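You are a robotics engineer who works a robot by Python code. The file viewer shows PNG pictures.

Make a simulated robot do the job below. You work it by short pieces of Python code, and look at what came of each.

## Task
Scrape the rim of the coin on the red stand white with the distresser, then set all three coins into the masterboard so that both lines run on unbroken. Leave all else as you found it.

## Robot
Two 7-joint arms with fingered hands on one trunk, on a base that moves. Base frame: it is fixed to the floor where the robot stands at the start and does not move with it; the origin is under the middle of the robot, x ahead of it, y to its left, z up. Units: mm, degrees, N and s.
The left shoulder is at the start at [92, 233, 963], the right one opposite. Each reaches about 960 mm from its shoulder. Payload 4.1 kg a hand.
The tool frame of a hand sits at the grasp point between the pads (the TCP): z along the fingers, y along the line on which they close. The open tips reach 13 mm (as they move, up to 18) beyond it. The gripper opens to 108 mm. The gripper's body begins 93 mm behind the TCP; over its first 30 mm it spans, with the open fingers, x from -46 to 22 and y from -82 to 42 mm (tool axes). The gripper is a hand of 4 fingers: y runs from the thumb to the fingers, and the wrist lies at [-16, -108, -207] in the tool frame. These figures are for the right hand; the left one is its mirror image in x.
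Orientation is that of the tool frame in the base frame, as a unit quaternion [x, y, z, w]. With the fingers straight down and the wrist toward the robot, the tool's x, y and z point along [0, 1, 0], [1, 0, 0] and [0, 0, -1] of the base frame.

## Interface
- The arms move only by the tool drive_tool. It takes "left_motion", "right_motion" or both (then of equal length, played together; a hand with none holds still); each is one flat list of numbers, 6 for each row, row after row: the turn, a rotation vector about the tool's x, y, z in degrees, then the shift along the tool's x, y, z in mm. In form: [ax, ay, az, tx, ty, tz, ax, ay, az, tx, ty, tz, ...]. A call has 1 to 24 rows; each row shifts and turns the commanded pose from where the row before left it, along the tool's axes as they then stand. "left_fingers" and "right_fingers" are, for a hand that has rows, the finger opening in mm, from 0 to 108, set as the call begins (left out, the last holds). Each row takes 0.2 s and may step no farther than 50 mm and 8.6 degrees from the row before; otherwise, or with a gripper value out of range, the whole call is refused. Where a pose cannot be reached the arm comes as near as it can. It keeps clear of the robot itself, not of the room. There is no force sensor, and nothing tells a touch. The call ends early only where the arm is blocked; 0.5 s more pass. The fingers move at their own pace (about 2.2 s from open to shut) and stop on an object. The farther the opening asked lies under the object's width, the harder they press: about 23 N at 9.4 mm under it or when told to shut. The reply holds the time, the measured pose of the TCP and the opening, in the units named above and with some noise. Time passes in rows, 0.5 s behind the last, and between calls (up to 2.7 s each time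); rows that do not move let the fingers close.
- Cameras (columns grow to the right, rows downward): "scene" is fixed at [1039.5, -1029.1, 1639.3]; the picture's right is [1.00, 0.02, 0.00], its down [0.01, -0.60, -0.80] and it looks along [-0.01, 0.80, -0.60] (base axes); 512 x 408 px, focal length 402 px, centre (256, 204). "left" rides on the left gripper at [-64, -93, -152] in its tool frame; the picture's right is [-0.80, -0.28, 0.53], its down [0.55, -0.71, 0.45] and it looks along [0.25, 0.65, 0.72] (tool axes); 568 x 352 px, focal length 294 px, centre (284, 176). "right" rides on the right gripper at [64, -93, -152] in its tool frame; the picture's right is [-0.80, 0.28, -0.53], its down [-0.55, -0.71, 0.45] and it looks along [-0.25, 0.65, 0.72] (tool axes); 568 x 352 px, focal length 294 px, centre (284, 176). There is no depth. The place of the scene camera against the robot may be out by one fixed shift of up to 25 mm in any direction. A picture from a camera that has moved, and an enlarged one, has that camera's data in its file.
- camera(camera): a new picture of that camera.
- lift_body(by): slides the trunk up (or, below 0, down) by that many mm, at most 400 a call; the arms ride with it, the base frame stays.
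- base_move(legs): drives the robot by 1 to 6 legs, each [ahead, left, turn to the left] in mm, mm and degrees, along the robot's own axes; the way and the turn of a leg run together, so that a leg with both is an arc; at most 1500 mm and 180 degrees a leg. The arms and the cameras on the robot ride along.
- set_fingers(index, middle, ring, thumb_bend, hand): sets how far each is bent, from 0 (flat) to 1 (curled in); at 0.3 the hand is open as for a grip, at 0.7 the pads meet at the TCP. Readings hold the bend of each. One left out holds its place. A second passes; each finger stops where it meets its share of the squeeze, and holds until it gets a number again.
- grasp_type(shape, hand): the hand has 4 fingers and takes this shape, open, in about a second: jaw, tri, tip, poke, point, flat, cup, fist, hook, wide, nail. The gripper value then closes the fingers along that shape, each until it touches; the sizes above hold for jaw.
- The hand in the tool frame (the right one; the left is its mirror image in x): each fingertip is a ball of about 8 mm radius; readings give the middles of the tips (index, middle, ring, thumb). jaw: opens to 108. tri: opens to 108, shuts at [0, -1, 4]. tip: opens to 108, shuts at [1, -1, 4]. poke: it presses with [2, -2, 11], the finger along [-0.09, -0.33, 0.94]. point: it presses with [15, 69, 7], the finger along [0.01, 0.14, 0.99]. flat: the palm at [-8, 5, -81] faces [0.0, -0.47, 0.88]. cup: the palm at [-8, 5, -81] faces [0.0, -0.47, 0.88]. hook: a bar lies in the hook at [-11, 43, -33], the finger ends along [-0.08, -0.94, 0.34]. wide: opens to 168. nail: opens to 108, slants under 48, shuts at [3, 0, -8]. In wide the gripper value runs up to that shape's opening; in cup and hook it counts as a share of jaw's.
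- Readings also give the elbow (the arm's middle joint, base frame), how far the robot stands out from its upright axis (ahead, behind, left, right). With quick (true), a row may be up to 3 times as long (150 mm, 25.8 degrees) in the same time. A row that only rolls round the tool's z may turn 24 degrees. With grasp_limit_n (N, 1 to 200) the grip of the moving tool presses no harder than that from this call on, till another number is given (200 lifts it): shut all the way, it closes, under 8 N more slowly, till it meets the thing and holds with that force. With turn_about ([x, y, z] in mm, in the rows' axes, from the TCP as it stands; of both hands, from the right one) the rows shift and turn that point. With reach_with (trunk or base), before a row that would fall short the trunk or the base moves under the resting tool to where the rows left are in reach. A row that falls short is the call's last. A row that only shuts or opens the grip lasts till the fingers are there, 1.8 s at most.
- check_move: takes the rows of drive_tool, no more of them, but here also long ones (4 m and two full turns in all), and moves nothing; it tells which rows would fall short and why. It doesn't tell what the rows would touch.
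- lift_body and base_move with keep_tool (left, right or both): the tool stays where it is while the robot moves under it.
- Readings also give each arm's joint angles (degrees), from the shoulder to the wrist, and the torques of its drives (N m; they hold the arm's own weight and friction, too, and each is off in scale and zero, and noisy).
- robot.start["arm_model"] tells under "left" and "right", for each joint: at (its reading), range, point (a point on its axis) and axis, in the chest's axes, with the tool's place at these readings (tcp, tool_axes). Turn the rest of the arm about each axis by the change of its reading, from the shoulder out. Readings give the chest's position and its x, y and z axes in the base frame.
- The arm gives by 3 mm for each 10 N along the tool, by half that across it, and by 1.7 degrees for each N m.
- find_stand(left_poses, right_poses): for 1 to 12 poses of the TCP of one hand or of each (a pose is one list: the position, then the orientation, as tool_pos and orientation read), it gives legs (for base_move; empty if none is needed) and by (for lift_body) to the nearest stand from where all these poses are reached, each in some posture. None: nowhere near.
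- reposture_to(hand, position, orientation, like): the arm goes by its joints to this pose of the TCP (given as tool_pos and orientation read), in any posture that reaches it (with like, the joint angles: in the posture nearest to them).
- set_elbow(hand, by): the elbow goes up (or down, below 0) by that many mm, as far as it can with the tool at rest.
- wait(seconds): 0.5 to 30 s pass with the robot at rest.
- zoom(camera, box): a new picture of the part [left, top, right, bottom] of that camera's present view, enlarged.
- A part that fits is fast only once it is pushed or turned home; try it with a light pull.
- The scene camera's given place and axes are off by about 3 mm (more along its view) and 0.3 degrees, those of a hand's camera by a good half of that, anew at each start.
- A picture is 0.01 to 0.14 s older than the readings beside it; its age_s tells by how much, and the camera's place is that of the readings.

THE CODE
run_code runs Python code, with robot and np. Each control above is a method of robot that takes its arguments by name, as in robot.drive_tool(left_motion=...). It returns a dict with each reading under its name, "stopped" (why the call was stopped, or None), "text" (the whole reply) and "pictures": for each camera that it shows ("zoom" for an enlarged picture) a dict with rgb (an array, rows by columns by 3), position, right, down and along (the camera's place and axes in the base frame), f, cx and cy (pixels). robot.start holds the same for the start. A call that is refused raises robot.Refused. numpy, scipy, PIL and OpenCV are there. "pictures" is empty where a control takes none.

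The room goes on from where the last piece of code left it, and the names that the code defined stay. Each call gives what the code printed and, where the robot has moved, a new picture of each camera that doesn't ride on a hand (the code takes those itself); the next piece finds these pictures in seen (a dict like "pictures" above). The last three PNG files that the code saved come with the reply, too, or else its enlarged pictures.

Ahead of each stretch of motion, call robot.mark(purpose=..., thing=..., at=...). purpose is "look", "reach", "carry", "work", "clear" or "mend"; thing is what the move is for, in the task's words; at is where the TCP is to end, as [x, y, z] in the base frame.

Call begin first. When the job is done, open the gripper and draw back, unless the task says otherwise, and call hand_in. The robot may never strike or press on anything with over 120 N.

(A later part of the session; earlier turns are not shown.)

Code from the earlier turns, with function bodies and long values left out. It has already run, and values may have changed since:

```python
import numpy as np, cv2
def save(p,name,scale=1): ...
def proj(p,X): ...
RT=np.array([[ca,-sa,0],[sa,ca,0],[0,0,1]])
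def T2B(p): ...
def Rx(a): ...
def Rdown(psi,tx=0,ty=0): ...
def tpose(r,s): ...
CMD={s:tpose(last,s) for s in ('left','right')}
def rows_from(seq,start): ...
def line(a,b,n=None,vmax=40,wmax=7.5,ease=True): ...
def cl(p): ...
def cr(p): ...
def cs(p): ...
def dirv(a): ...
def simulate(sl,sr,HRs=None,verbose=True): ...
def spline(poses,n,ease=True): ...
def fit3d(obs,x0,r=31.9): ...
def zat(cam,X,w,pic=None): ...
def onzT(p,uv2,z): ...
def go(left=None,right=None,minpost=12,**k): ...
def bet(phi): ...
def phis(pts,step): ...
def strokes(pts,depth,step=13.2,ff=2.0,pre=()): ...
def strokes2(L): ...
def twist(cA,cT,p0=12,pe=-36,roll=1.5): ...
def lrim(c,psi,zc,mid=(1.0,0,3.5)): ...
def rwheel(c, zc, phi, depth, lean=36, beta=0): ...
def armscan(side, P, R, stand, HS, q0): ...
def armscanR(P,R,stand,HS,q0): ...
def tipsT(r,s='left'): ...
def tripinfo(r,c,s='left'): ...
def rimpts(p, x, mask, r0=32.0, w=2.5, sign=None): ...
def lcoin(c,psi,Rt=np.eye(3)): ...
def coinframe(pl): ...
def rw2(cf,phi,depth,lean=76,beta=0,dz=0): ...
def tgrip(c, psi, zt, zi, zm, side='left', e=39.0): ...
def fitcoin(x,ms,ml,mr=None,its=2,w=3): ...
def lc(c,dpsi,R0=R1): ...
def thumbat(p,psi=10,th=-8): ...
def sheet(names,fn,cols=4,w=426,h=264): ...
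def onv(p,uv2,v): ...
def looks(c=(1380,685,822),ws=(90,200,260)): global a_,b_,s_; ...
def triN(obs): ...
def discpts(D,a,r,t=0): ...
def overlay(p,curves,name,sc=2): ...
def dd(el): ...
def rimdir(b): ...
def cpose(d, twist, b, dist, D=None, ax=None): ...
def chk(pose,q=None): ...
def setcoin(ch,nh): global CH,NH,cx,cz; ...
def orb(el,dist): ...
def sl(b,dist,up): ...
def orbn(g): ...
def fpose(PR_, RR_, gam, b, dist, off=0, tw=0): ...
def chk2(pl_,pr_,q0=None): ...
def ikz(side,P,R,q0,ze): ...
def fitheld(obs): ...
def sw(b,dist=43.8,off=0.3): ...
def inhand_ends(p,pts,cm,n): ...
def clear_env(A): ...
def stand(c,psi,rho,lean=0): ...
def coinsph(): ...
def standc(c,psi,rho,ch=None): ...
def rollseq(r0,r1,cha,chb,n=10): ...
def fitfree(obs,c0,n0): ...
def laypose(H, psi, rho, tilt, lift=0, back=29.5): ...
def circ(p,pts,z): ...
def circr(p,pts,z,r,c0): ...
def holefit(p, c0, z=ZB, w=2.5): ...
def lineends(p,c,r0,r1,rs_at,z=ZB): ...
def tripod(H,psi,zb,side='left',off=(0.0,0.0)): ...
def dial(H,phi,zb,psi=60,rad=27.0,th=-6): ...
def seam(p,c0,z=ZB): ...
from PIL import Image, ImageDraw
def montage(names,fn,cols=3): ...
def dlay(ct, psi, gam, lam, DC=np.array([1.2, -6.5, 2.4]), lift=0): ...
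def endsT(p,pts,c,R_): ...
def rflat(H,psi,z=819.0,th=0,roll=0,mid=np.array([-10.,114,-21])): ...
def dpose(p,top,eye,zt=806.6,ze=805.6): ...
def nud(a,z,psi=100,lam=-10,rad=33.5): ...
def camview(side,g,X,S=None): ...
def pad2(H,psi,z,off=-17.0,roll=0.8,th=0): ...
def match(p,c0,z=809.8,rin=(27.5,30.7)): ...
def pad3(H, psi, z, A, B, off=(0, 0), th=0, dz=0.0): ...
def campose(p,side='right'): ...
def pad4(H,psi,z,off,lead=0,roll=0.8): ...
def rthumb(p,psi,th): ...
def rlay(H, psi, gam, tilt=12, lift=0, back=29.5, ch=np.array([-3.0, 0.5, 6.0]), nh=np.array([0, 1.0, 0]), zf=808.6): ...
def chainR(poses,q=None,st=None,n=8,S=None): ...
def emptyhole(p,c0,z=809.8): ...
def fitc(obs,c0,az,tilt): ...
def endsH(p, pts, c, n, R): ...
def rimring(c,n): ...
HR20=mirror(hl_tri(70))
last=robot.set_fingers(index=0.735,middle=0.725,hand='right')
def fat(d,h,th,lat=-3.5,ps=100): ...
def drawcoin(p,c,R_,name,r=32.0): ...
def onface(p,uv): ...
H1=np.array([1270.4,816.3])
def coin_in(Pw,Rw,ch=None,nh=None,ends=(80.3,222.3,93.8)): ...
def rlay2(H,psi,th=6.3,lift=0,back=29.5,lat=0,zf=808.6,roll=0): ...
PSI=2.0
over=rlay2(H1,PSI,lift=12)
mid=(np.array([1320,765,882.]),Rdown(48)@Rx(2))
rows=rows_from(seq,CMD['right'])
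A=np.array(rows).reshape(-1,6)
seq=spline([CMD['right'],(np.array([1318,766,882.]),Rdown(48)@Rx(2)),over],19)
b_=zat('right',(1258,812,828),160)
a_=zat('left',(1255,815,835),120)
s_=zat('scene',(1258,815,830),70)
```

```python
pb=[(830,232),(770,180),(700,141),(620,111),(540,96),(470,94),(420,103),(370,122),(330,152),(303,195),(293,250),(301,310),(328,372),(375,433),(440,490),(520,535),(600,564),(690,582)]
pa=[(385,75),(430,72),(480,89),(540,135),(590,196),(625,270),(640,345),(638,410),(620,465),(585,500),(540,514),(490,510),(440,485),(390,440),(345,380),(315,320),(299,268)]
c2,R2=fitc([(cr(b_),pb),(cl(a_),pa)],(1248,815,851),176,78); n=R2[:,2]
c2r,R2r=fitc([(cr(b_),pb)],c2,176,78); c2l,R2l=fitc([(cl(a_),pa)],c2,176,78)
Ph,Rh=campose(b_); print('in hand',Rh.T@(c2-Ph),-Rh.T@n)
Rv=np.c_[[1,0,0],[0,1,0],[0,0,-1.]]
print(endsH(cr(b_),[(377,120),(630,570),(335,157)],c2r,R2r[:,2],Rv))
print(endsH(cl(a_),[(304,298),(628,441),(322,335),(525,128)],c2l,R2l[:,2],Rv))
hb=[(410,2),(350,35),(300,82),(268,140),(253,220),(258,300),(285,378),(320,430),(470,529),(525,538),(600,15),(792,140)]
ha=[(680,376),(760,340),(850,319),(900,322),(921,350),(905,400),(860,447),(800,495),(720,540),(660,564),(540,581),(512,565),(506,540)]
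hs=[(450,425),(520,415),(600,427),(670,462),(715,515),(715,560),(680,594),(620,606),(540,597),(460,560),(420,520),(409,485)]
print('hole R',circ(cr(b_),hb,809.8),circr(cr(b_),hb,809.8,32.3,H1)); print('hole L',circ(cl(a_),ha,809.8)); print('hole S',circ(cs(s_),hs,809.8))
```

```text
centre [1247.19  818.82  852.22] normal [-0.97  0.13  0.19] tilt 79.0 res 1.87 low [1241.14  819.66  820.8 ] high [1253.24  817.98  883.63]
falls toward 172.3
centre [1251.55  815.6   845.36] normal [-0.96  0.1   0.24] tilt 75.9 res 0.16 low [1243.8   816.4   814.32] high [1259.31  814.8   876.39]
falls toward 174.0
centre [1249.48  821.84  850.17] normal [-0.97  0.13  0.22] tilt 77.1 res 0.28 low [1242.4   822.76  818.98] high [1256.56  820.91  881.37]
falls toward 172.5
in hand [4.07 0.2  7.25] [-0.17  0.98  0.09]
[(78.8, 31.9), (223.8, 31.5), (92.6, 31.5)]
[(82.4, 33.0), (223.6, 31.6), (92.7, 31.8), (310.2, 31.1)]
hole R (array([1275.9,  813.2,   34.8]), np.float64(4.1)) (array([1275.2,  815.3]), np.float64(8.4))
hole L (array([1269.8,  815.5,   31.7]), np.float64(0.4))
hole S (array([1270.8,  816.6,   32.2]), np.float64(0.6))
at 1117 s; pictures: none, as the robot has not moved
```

```python
X=np.array([onzT(cr(b_),q,809.8) for q in hb]); print(np.c_[X[:,:2],np.linalg.norm(X[:,:2]-H1,axis=1),np.degrees(np.arctan2(*(X[:,:2]-H1).T[::-1]))%360].round(1))
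def drawc(p,items,name,sc=2):
    im=Image.fromarray(p['rgb']).resize((p['rgb'].shape[1]*sc,p['rgb'].shape[0]*sc),Image.LANCZOS); d=ImageDraw.Draw(im)
    th=np.radians(np.arange(0,360,6))
    for c,R_,r,col in items:
        X=np.array(c)+(r*np.c_[np.cos(th),np.sin(th),0*th])@R_.T
        for uv in proj(p,X@RT.T)*sc: d.ellipse([uv[0]-1.5,uv[1]-1.5,uv[0]+1.5,uv[1]+1.5],fill=col)
    im.save(name)
it=[(c2,R2,32,'red'),(np.r_[H1,809.8],np.eye(3),32.3,'lime')]
drawc(cs(s_),it,'s.png'); drawc(cr(b_),it,'b.png'); drawc(cl(a_),it,'a.png')
print(campose(b_),tpose(last,'right'),b_.get('age_s'))
```

```text
[[1292.6  842.1   34.    49.3]
 [1284.5  846.2   33.    64.7]
 [1276.1  848.3   32.5   79.9]
 [1268.1  848.    31.8   94.2]
 [1259.3  845.    30.7  111.1]
 [1252.1  840.2   30.1  127.5]
 [1246.4  833.5   29.5  144.3]
 [1243.7  827.5   29.   157.2]
 [1243.2  807.7   28.5  197.5]
 [1245.5  801.6   28.9  210.6]
 [1306.4  820.7   36.2    7. ]
 [1307.7  790.7   45.2  325.5]]
(array([1247.91,  814.8 ,  859.46]), array([[-0.04,  0.99, -0.11],
       [ 1.  ,  0.04, -0.01],
       [-0.  , -0.11, -0.99]])) (array([1245.72,  814.91,  858.4 ]), array([[-0.03,  0.99, -0.11],
       [ 1.  ,  0.03, -0.  ],
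       [-0.  , -0.11, -0.99]])) 0.128
at 1117 s; pictures: s.png, b.png, a.png
```

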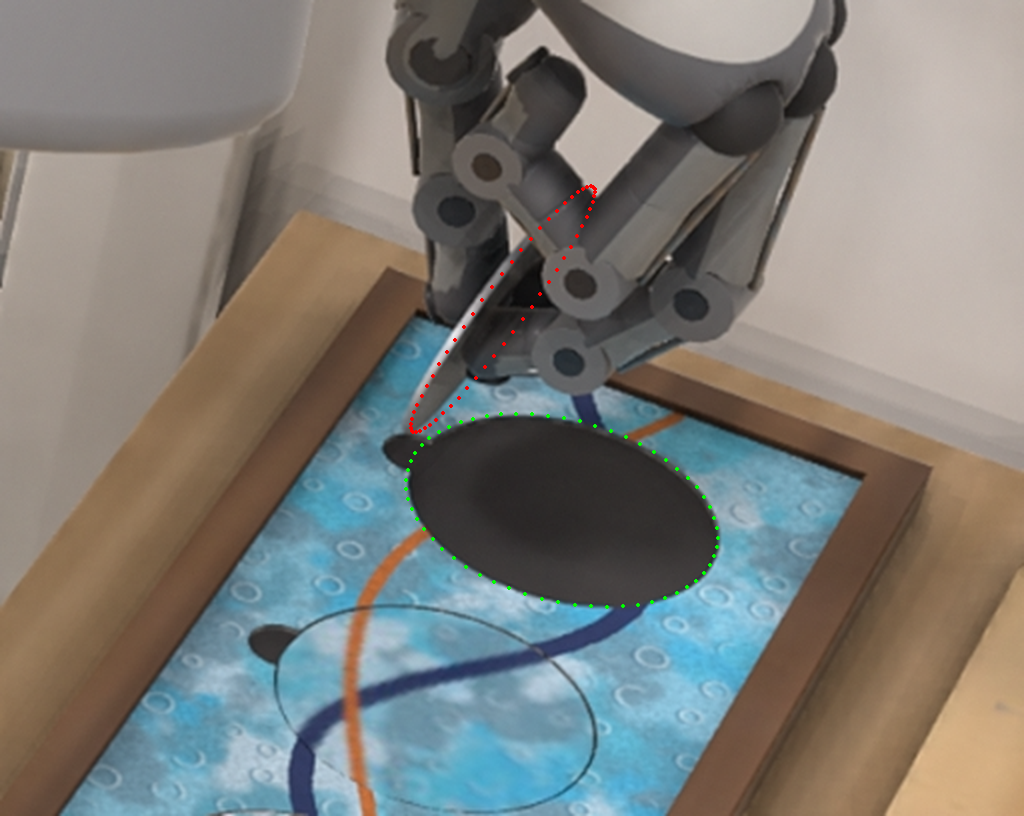

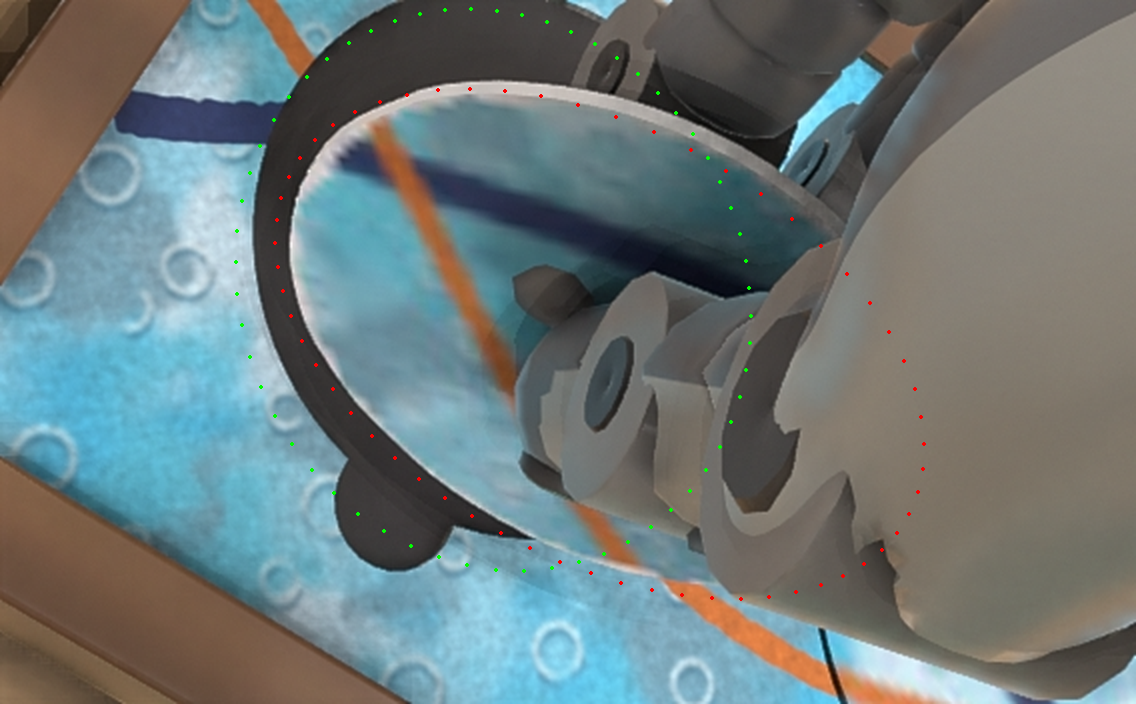

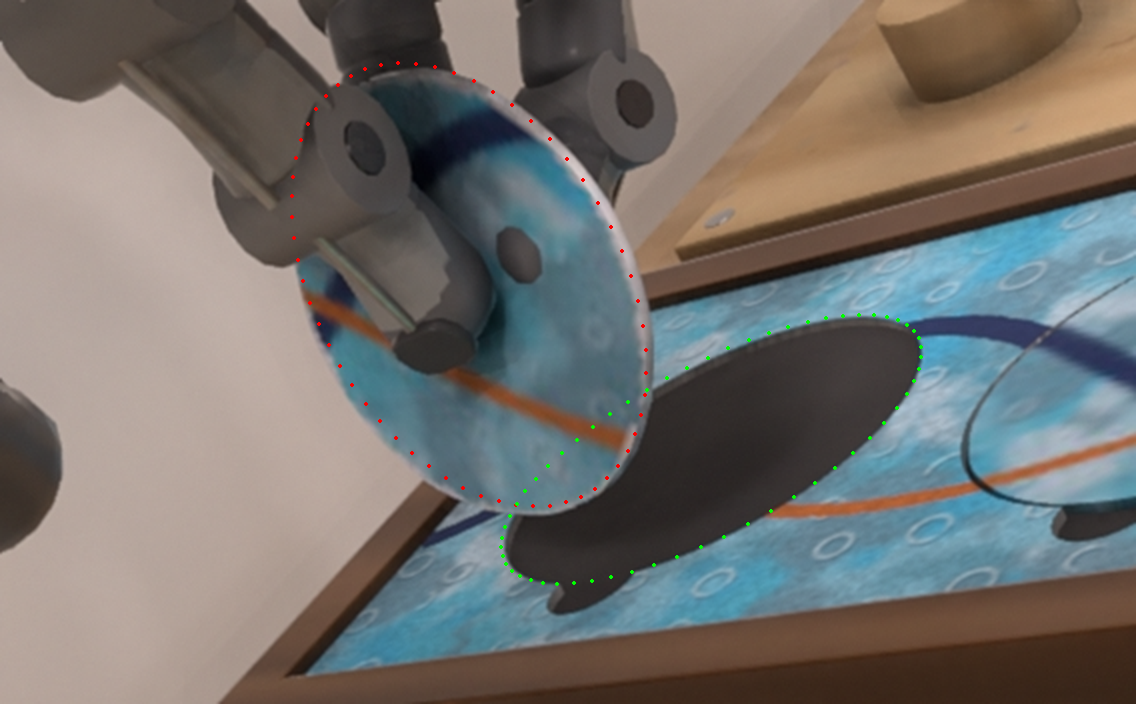

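```python
def shifted(p,d):
    q=dict(p); q['position']=np.array(p['position'])+RT@np.array(d,float); return q
hb=hb[:-1]
print(circ(cr(b_),hb,809.8),circr(cr(b_),hb,809.8,32.3,H1))
def reg(p,pts,r=32.25):
    h,_=circr(p,pts,809.8,r,H1); return shifted(p,np.r_[H1-h,0])
pR=reg(cr(b_),hb); pL=reg(cl(a_),ha); pS=reg(cs(s_),hs)
ps=[(404,428),(414,395),(432,362),(456,325),(482,290),(510,257),(530,240)]
c2,R2=fitc([(pR,pb),(pL,pa),(pS,ps)],c2,176,78); n=R2[:,2]
print(endsH(pR,[(377,120),(630,570),(335,157)],c2,n,Rv)); print(endsH(pL,[(304,298),(628,441),(322,335),(525,128)],c2,n,Rv))
it=[(c2,R2,32,'red'),(np.r_[H1,809.8],np.eye(3),32.3,'lime')]
drawc(pS,it,'s.png'); drawc(pR,it,'b.png'); drawc(pL,it,'a.png')
for p,pts in [(pR,[(305,75),(270,122)]),(pL,[(772,512),(912,328)]),(pS,[(632,438),(593,425),(424,533),(630,605)])]:
    print([round(float(np.degrees(np.arctan2(*(onzT(p,q,809.8)[:2]-H1)[::-1]))%360),1) for q in pts])
```

```text
(array([1274. ,  816.2,   32.2]), np.float64(0.5)) (array([1274. ,  816.1]), np.float64(0.5))
centre [1244.75  817.28  852.29] normal [-0.97  0.12  0.21] tilt 77.9 res 1.37 low [1238.1   818.15  821.  ] high [1251.4   816.41  883.58]
falls toward 172.8
[(80.5, 31.4), (222.3, 30.3), (94.6, 31.1)]
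[(81.9, 31.8), (223.1, 30.9), (92.5, 30.7), (309.9, 30.8)]
[84.4, 97.0]
[228.1, 315.9]
[82.6, 97.7, 229.7, 314.0]
at 1117 s; pictures: s.png, b.png, a.png
```

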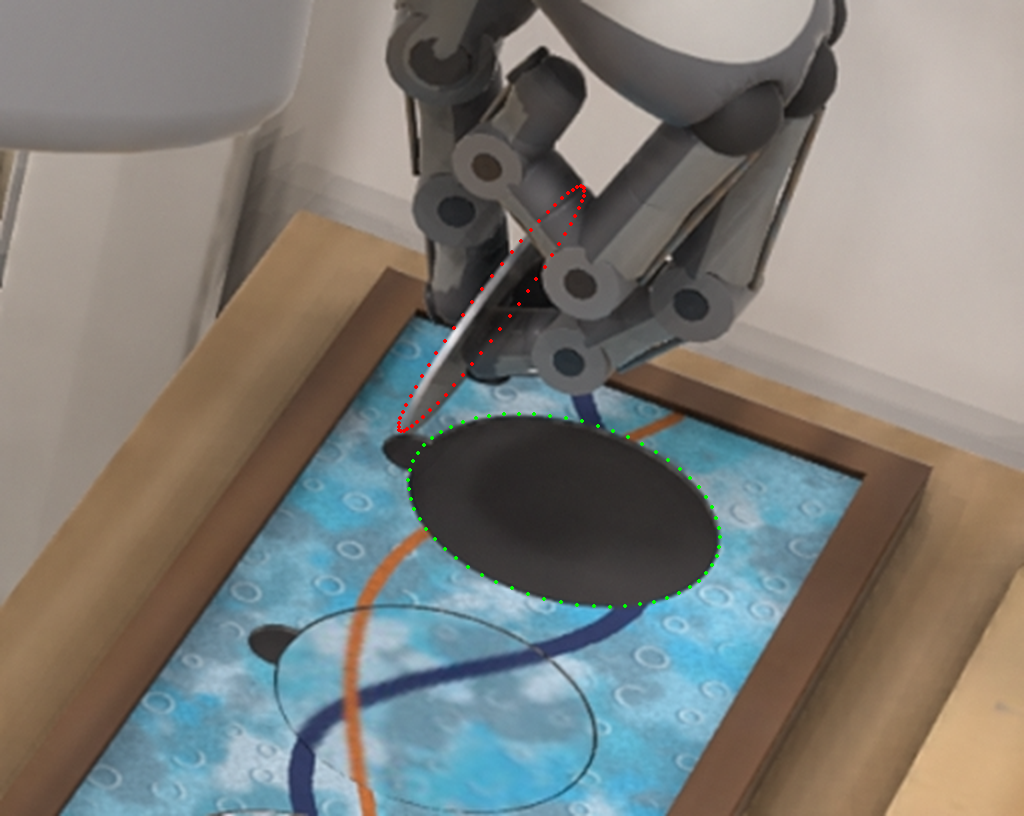

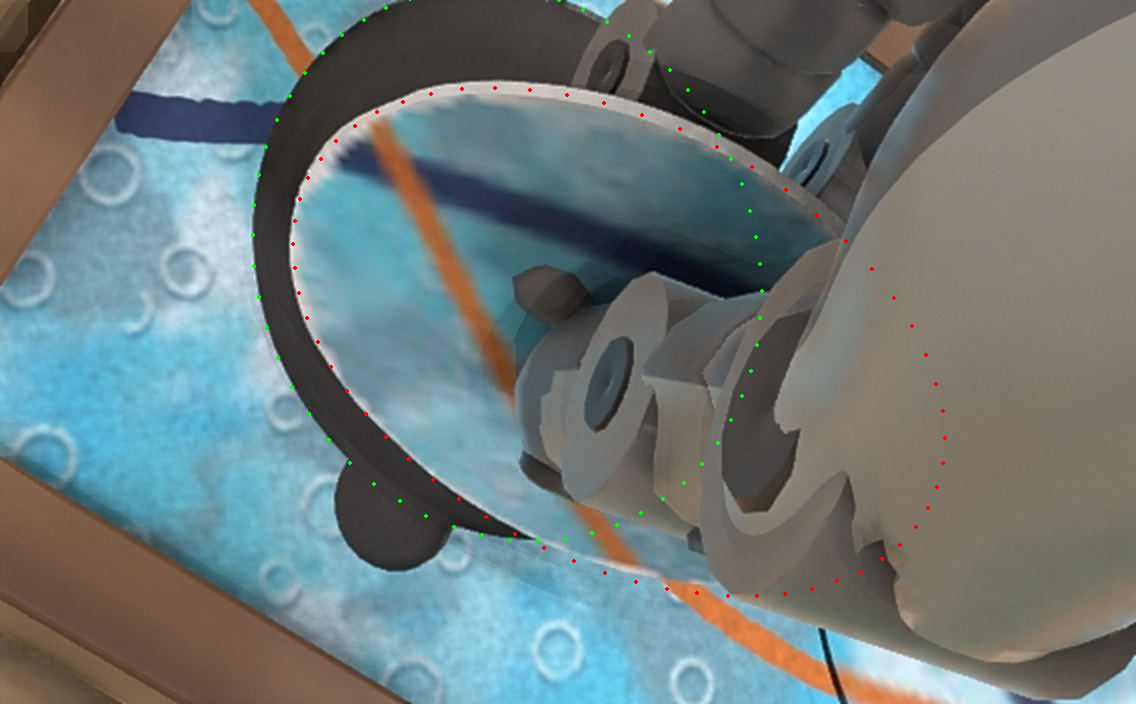

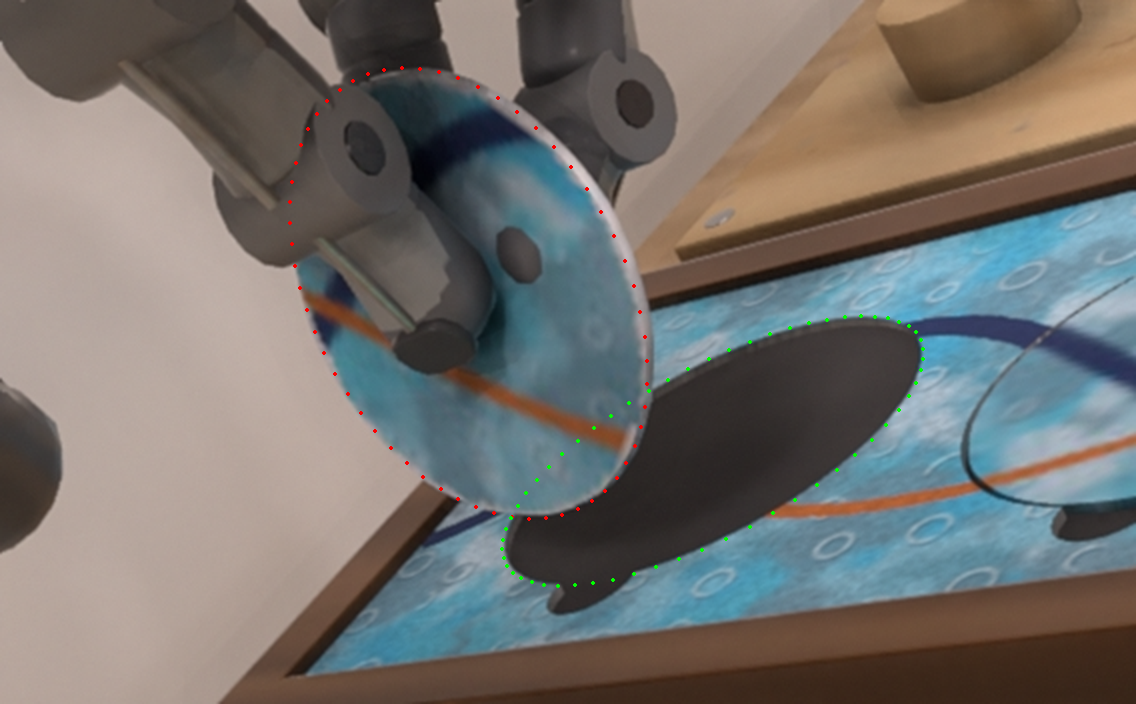

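```python
P0,R0=CMD['right']
tg=(P0+[2.5,-3.5,-9.3],Rdown(3.5)@Rx(6.3))
robot.mark(purpose='carry',thing='coin from the middle stand',at=list(T2B(tg[0]-[0,0,3])))
r=go(right=line(CMD['right'],tg,4),quiet=True)
b_=zat('right',(1258,812,822),170); a_=zat('left',(1257,814,828),120); s_=zat('scene',(1258,815,825),70)
save(s_,'s.png',2); save(b_,'b.png',2); save(a_,'a.png',2); print(campose(b_),last['right_fingertips'])
```

```text
least gap hands 76.0 right to wall/poster 24.0 274.0 right elbow z 1162.0
right err [ 0.72  2.9  -2.19] [-0.51 -0.24 -0.29]
(array([1248.34,  810.06,  848.59]), array([[-0.06,  0.99, -0.11],
       [ 1.  ,  0.06, -0.02],
       [-0.01, -0.11, -0.99]])) [[11.2, 7.0, 3.7], [-6.6, 5.9, 2.3], [-26.3, -4.3, -71.9], [1.9, -5.1, 3.3]]
at 1119 s; pictures: scene, s.png, b.png, a.png
```

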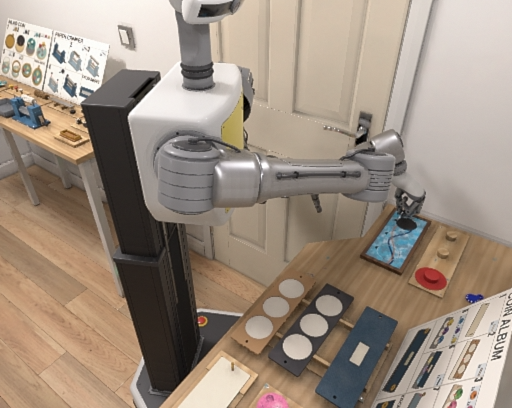

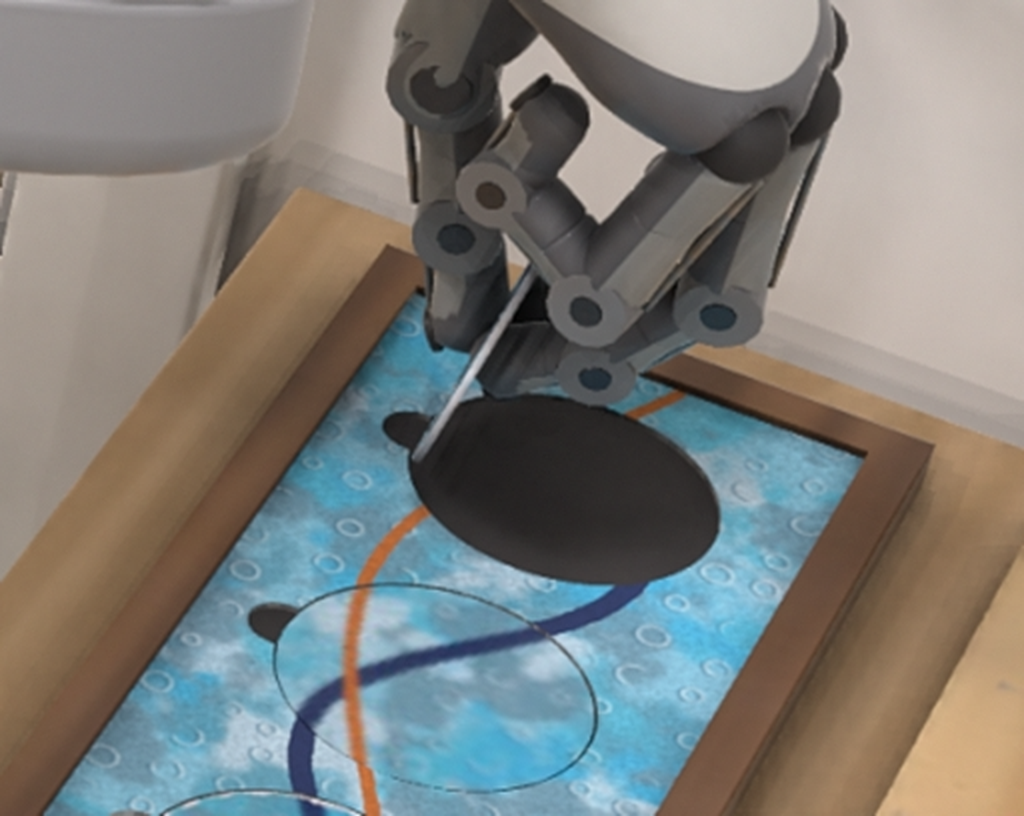

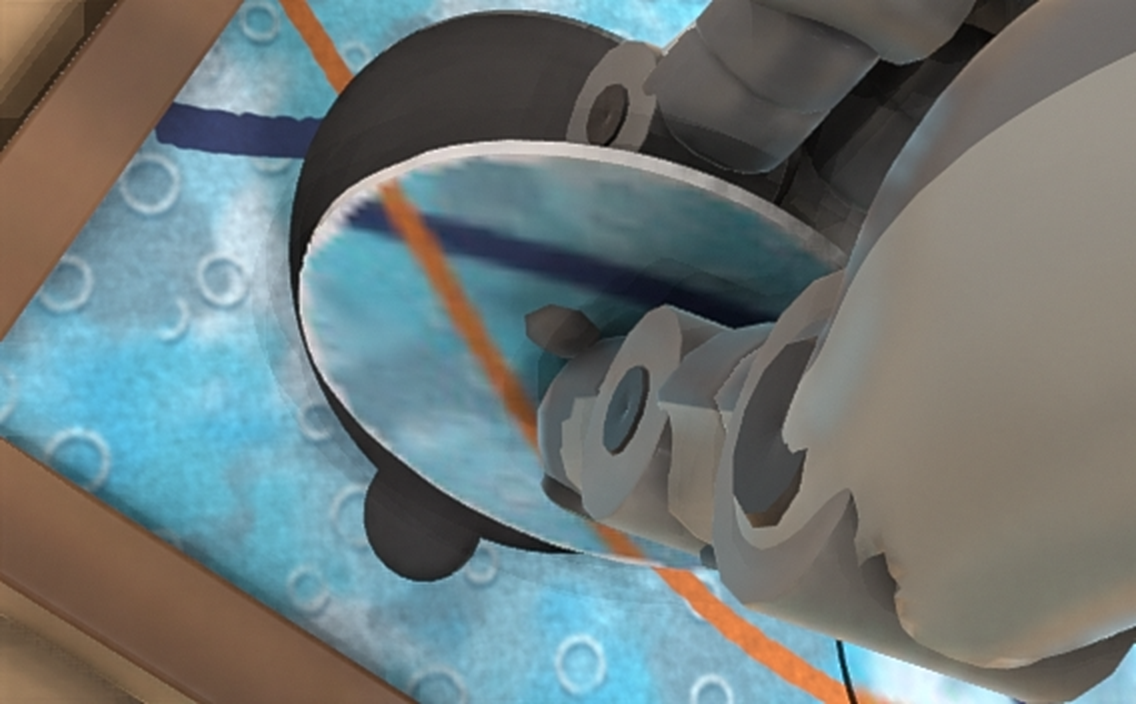

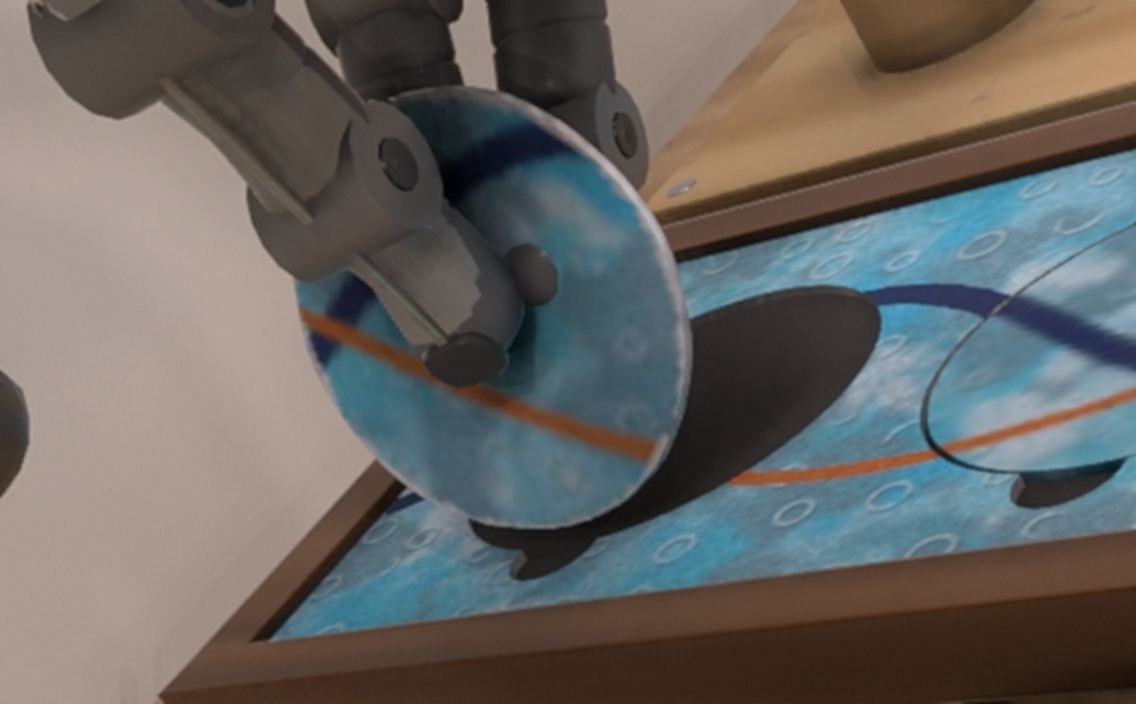

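```python
pb=[(845,262),(780,215),(700,181),(620,161),(540,153),(470,156),(420,167),(370,189),(330,220),(307,260),(301,305),(312,355),(340,405),(385,456),(450,503),(520,535),(600,557),(690,568)]
pa=[(400,96),(450,87),(510,97),(570,132),(625,186),(663,255),(682,330),(680,395),(660,458),(622,503),(575,525),(520,527),(460,513),(400,477),(350,422),(315,355),(297,290)]
ps=[(413,453),(432,420),(455,383),(480,343),(505,303),(527,270)]
hb=[(500,10),(450,15),(400,38),(350,80),(312,135),(292,200),(290,260),(330,415),(370,462),(500,546),(560,553),(560,17),(610,38)]
ha=[(700,318),(760,296),(820,286),(865,294),(881,318),(868,360),(830,405),(770,452),(700,494),(630,527),(500,549),(475,535)]
hs=[(470,399),(540,394),(640,421),(690,455),(718,500),(712,545),(675,573),(620,584),(540,574),(460,538),(420,497),(409,465)]
for p,h in [(cr(b_),hb),(cl(a_),ha),(cs(s_),hs)]: print(circ(p,h,809.8))
pR=reg(cr(b_),hb); pL=reg(cl(a_),ha); pS=reg(cs(s_),hs)
def fitr(obs,c0,az,tilt,r=31.6):
    rv=np.cross([0,0,1.],dirv(az))*tilt; x,R_=fit3d(obs,np.r_[c0,rv[:2]],r=r); n=R_[:,2]; print('falls toward',(np.degrees(np.arctan2(n[1],n[0]))+180).round(1)%360); return x[:3],R_
for rr in (32,31.6,31.2): c2,R2=fitr([(pR,pb),(pL,pa),(pS,ps)],(1247,813,842),182,78,rr)
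c2,R2=fitr([(pR,pb),(pL,pa),(pS,ps)],(1247,813,842),182,78); n=R2[:,2]
print(endsH(pR,[(385,182),(633,561),(345,212)],c2,n,Rv)); print(endsH(pL,[(302,319),(656,452),(320,357),(572,140)],c2,n,Rv))
it=[(c2,R2,31.6,'red'),(np.r_[H1,809.8],np.eye(3),32.3,'lime')]
drawc(pS,it,'s.png'); drawc(pR,it,'b.png'); drawc(pL,it,'a.png')
```

```text
(array([1270.9,  815.2,   32. ]), np.float64(0.5))
(array([1269.6,  816. ,   31.7]), np.float64(1.0))
(array([1270.9,  816.7,   32. ]), np.float64(0.4))
centre [1247.23  814.94  842.75] normal [-0.97 -0.03  0.22] tilt 77.1 res 1.14 low [1240.1   814.77  811.56] high [1254.36  815.12  873.95]
falls toward 1.9
centre [1247.55  815.13  842.36] normal [-0.97 -0.04  0.24] tilt 76.3 res 0.68 low [1240.09  814.77  811.66] high [1255.02  815.48  873.07]
falls toward 2.4
centre [1247.84  815.29  842.04] normal [-0.97 -0.05  0.25] tilt 75.5 res 0.5 low [1240.05  814.87  811.83] high [1255.63  815.72  872.25]
falls toward 3.0
centre [1247.55  815.13  842.36] normal [-0.97 -0.04  0.24] tilt 76.3 res 0.68 low [1240.09  814.77  811.66] high [1255.02  815.48  873.07]
falls toward 2.4
[(77.3, 31.4), (218.2, 30.2), (89.7, 31.3)]
[(78.8, 31.1), (219.3, 30.7), (90.0, 30.0), (306.8, 30.8)]
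at 1119 s; pictures: s.png, b.png, a.png
```

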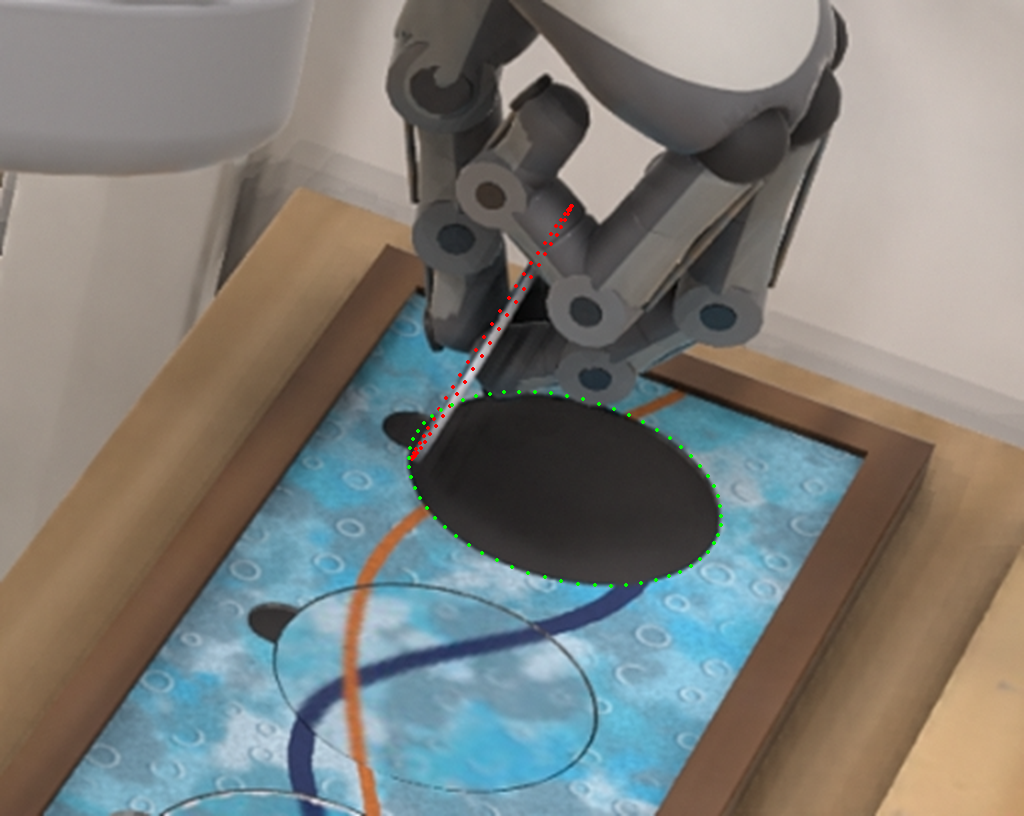

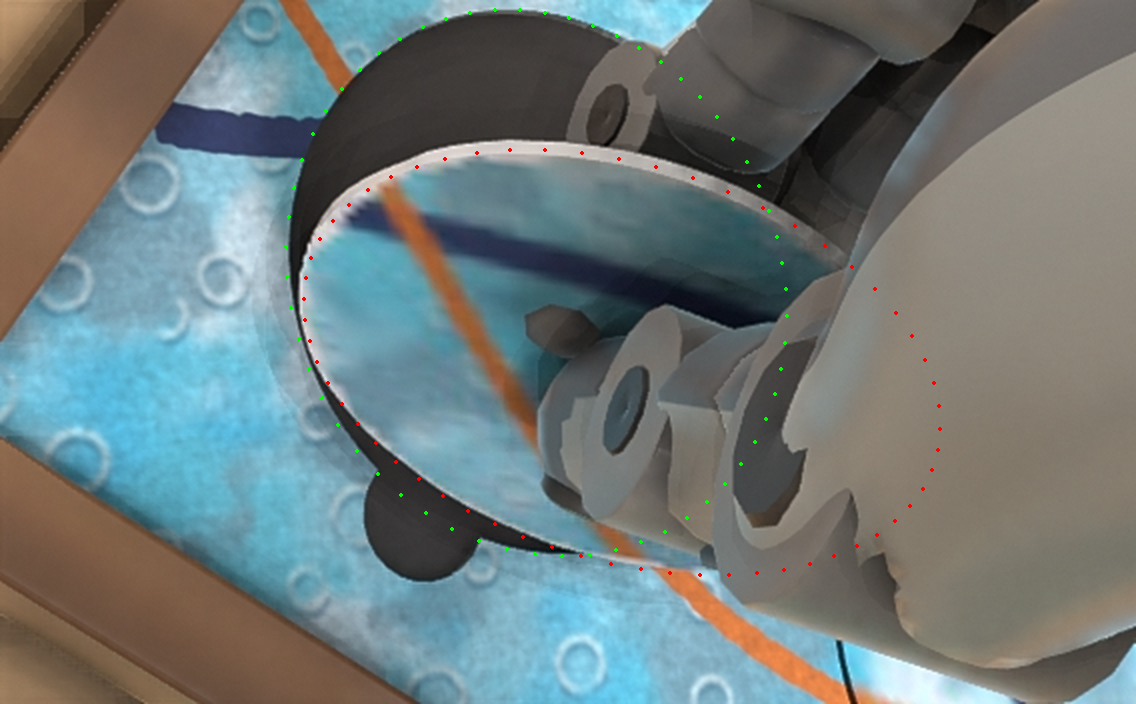

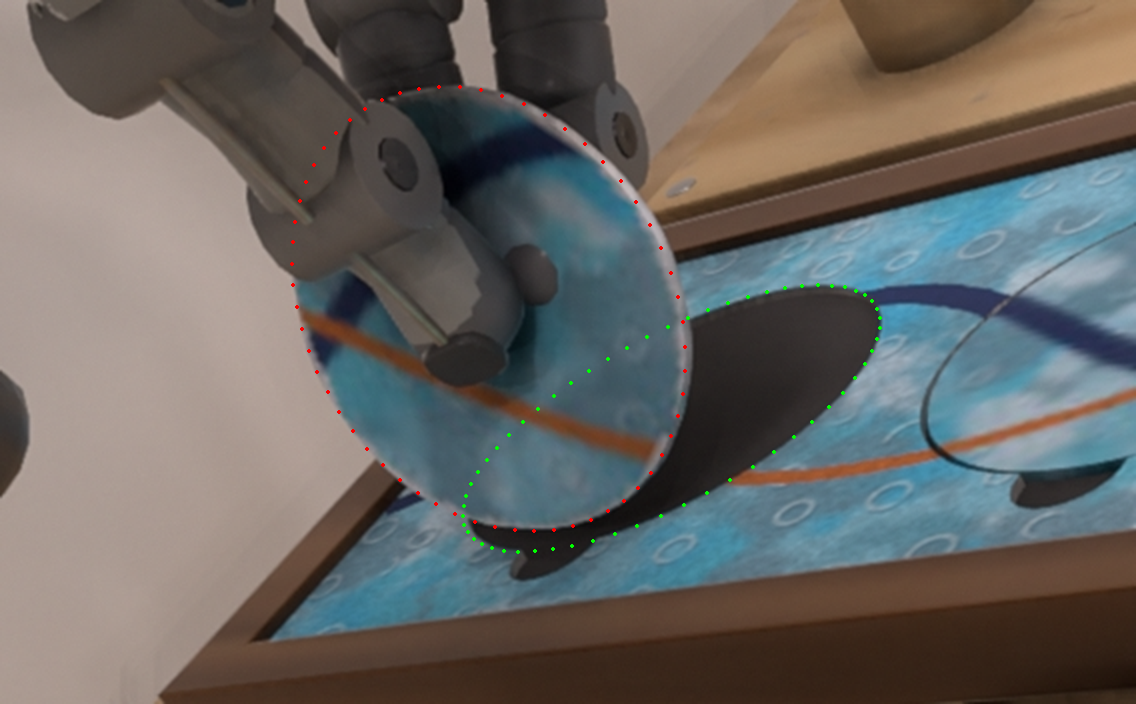

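```python
P0,R0=CMD['right']
tg=(P0+[1.0,-2.1,-3.0],Rdown(5.5)@Rx(6.3))
r=go(right=line(CMD['right'],tg,3),quiet=True); print(last['right_fingertips'])
robot.mark(purpose='carry',thing='coin from the middle stand',at=list(T2B(tg[0]-[0,0,1.8])))
seq=[(tg[0]-[0,0,0.2*(i+1)],tg[1]) for i in range(4)]
r=go(right=seq,rf=40,quiet=True)
b_=zat('right',(1262,812,822),190); a_=zat('left',(1260,814,822),120); s_=zat('scene',(1260,815,822),70)
save(s_,'s.png',2); save(b_,'b.png',2); save(a_,'a.png',2); print(campose(b_),last['right_fingertips'])
```

```text
least gap hands 74.0 right to wall/poster 30.0 268.0 right elbow z 1161.0
right err [ 0.81  0.77 -1.49] [-0.6  -0.15 -0.18]
[[4.8, 7.5, 4.4], [-10.0, 4.7, 2.9], [-26.3, -4.3, -71.9], [1.9, -5.1, 3.3]]
least gap hands 73.0 right to wall/poster 33.0 272.0 right elbow z 1166.0
right err [ 0.26  2.46 -0.49] [-0.6  -0.15 -0.24]
(array([1247.63,  808.96,  845.18]), array([[-0.1 ,  0.99, -0.11],
       [ 1.  ,  0.09, -0.02],
       [-0.01, -0.11, -0.99]])) [[9.1, 27.0, 4.0], [-8.7, 26.1, 4.1], [-27.6, -8.3, -59.9], [-2.0, -29.2, 2.7]]
at 1122 s; pictures: scene, s.png, b.png, a.png
```

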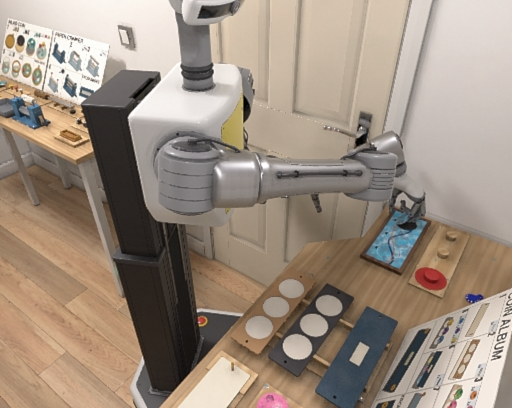

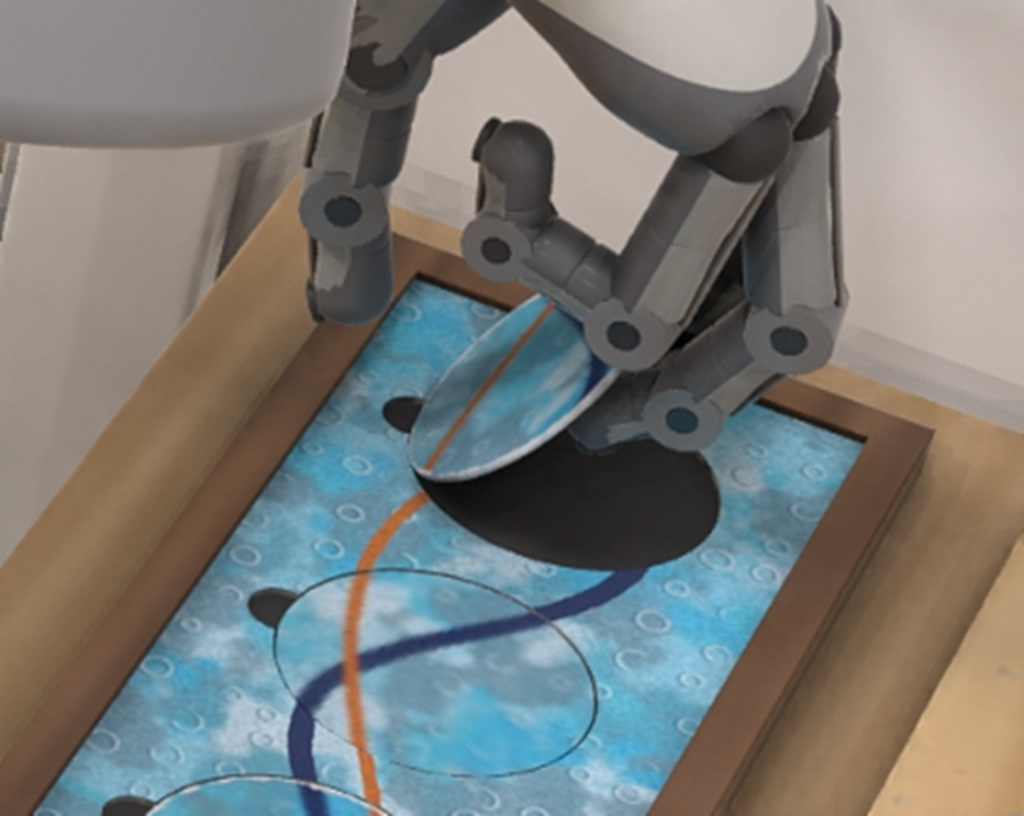

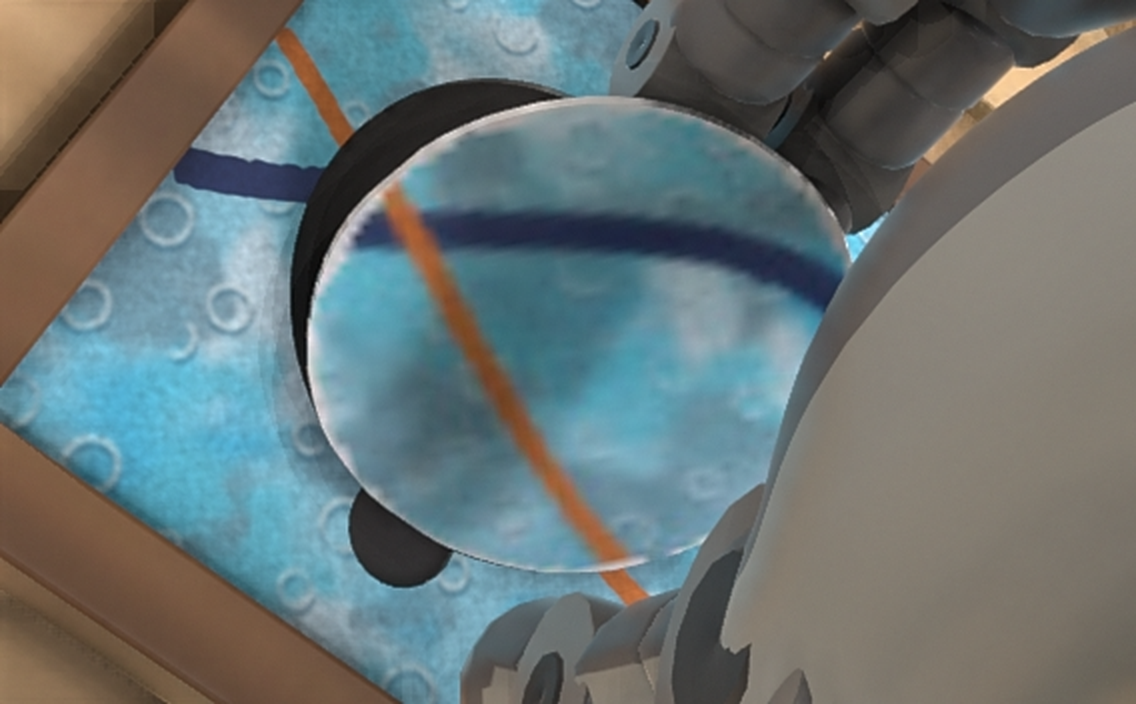

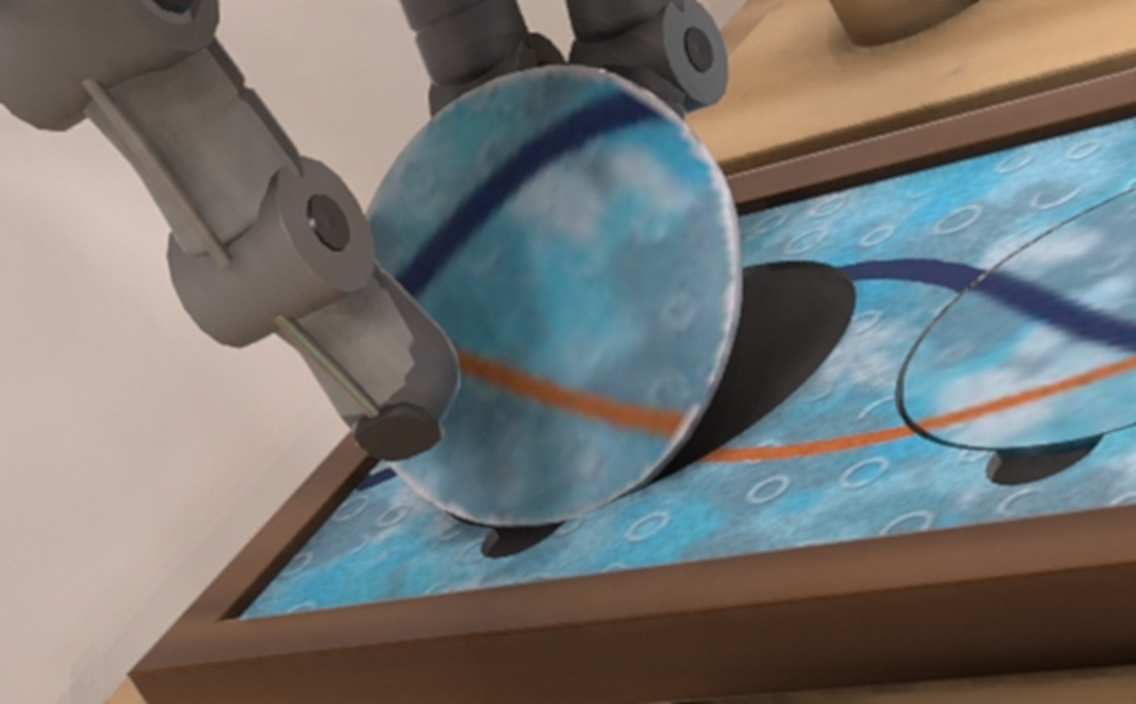

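```python
pb=[(847,262),(815,195),(770,147),(700,113),(620,98),(540,103),(470,126),(410,165),(360,218),(325,277),(309,340),(314,405),(345,470),(400,523),(470,558),(560,572),(640,565),(690,548)]
pa=[(372,205),(410,145),(460,97),(520,70),(580,67),(640,88),(690,135),(722,200),(733,270),(723,350),(692,420),(650,476),(590,512),(530,525),(470,518),(420,494)]
ps=[(540,294),(500,324),(460,365),(425,410),(411,450),(420,472),(450,473),(500,456),(550,424),(590,390)]
hb=[(555,94),(490,78),(430,88),(380,114),(335,157),(303,215),(291,280),(296,340),(364,489),(454,551)]
ha=[(750,267),(800,261),(845,271),(856,295),(843,337),(805,382),(750,426),(700,458),(660,480),(480,528)]
hs=[(702,453),(720,495),(708,535),(670,561),(610,570),(540,561),(470,530),(430,495)]
for p,h in [(cr(b_),hb),(cl(a_),ha),(cs(s_),hs)]: print(circ(p,h,809.8))
pR=reg(cr(b_),hb); pL=reg(cl(a_),ha); pS=reg(cs(s_),hs)
c2,R2=fitr([(pR,pb),(pL,pa),(pS,ps)],(1260,814,833),188,50); n=R2[:,2]
eR=endsH(pR,[(390,185),(620,568),(350,236)],c2,n,Rv); eL=endsH(pL,[(688,425),(657,103)],c2,n,Rv); print(eR,eL)
az=(np.degrees(np.arctan2(n[1],n[0]))+180)%360; up=np.array([0,0,1.]); up=up-n*(up@n); up/=np.linalg.norm(up); L=c2-31.6*up
print('az',az,'lands at',L[:2]+31.6*dirv(az)[:2]-H1,'ends',[round(e[0]+az,1) for e in eR+eL],'board 83.5 228.8 97.3 | 228.8 314.8')
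it=[(c2,R2,31.6,'red'),(np.r_[H1,809.8],np.eye(3),32.3,'lime')]
drawc(pS,it,'s.png'); drawc(pR,it,'b.png'); drawc(pL,it,'a.png')
```

```text
(array([1269.8,  815.9,   32. ]), np.float64(0.4))
(array([1269.8,  816.2,   32. ]), np.float64(0.4))
(array([1271. ,  816.8,   32.1]), np.float64(0.1))
centre [1258.54  814.5   833.61] normal [-0.77 -0.13  0.62] tilt 51.4 res 0.72 low [1239.07  811.33  808.93] high [1278.01  817.67  858.3 ]
falls toward 9.2
[(78.7, 31.0), (220.7, 31.1), (92.8, 30.9)] [(222.7, 31.6), (308.9, 31.5)]
az 9.247723998142078 lands at [-0.14  0.1 ] ends [np.float64(87.9), np.float64(229.9), np.float64(102.0), np.float64(231.9), np.float64(318.1)] board 83.5 228.8 97.3 | 228.8 314.8
at 1122 s; pictures: s.png, b.png, a.png
```

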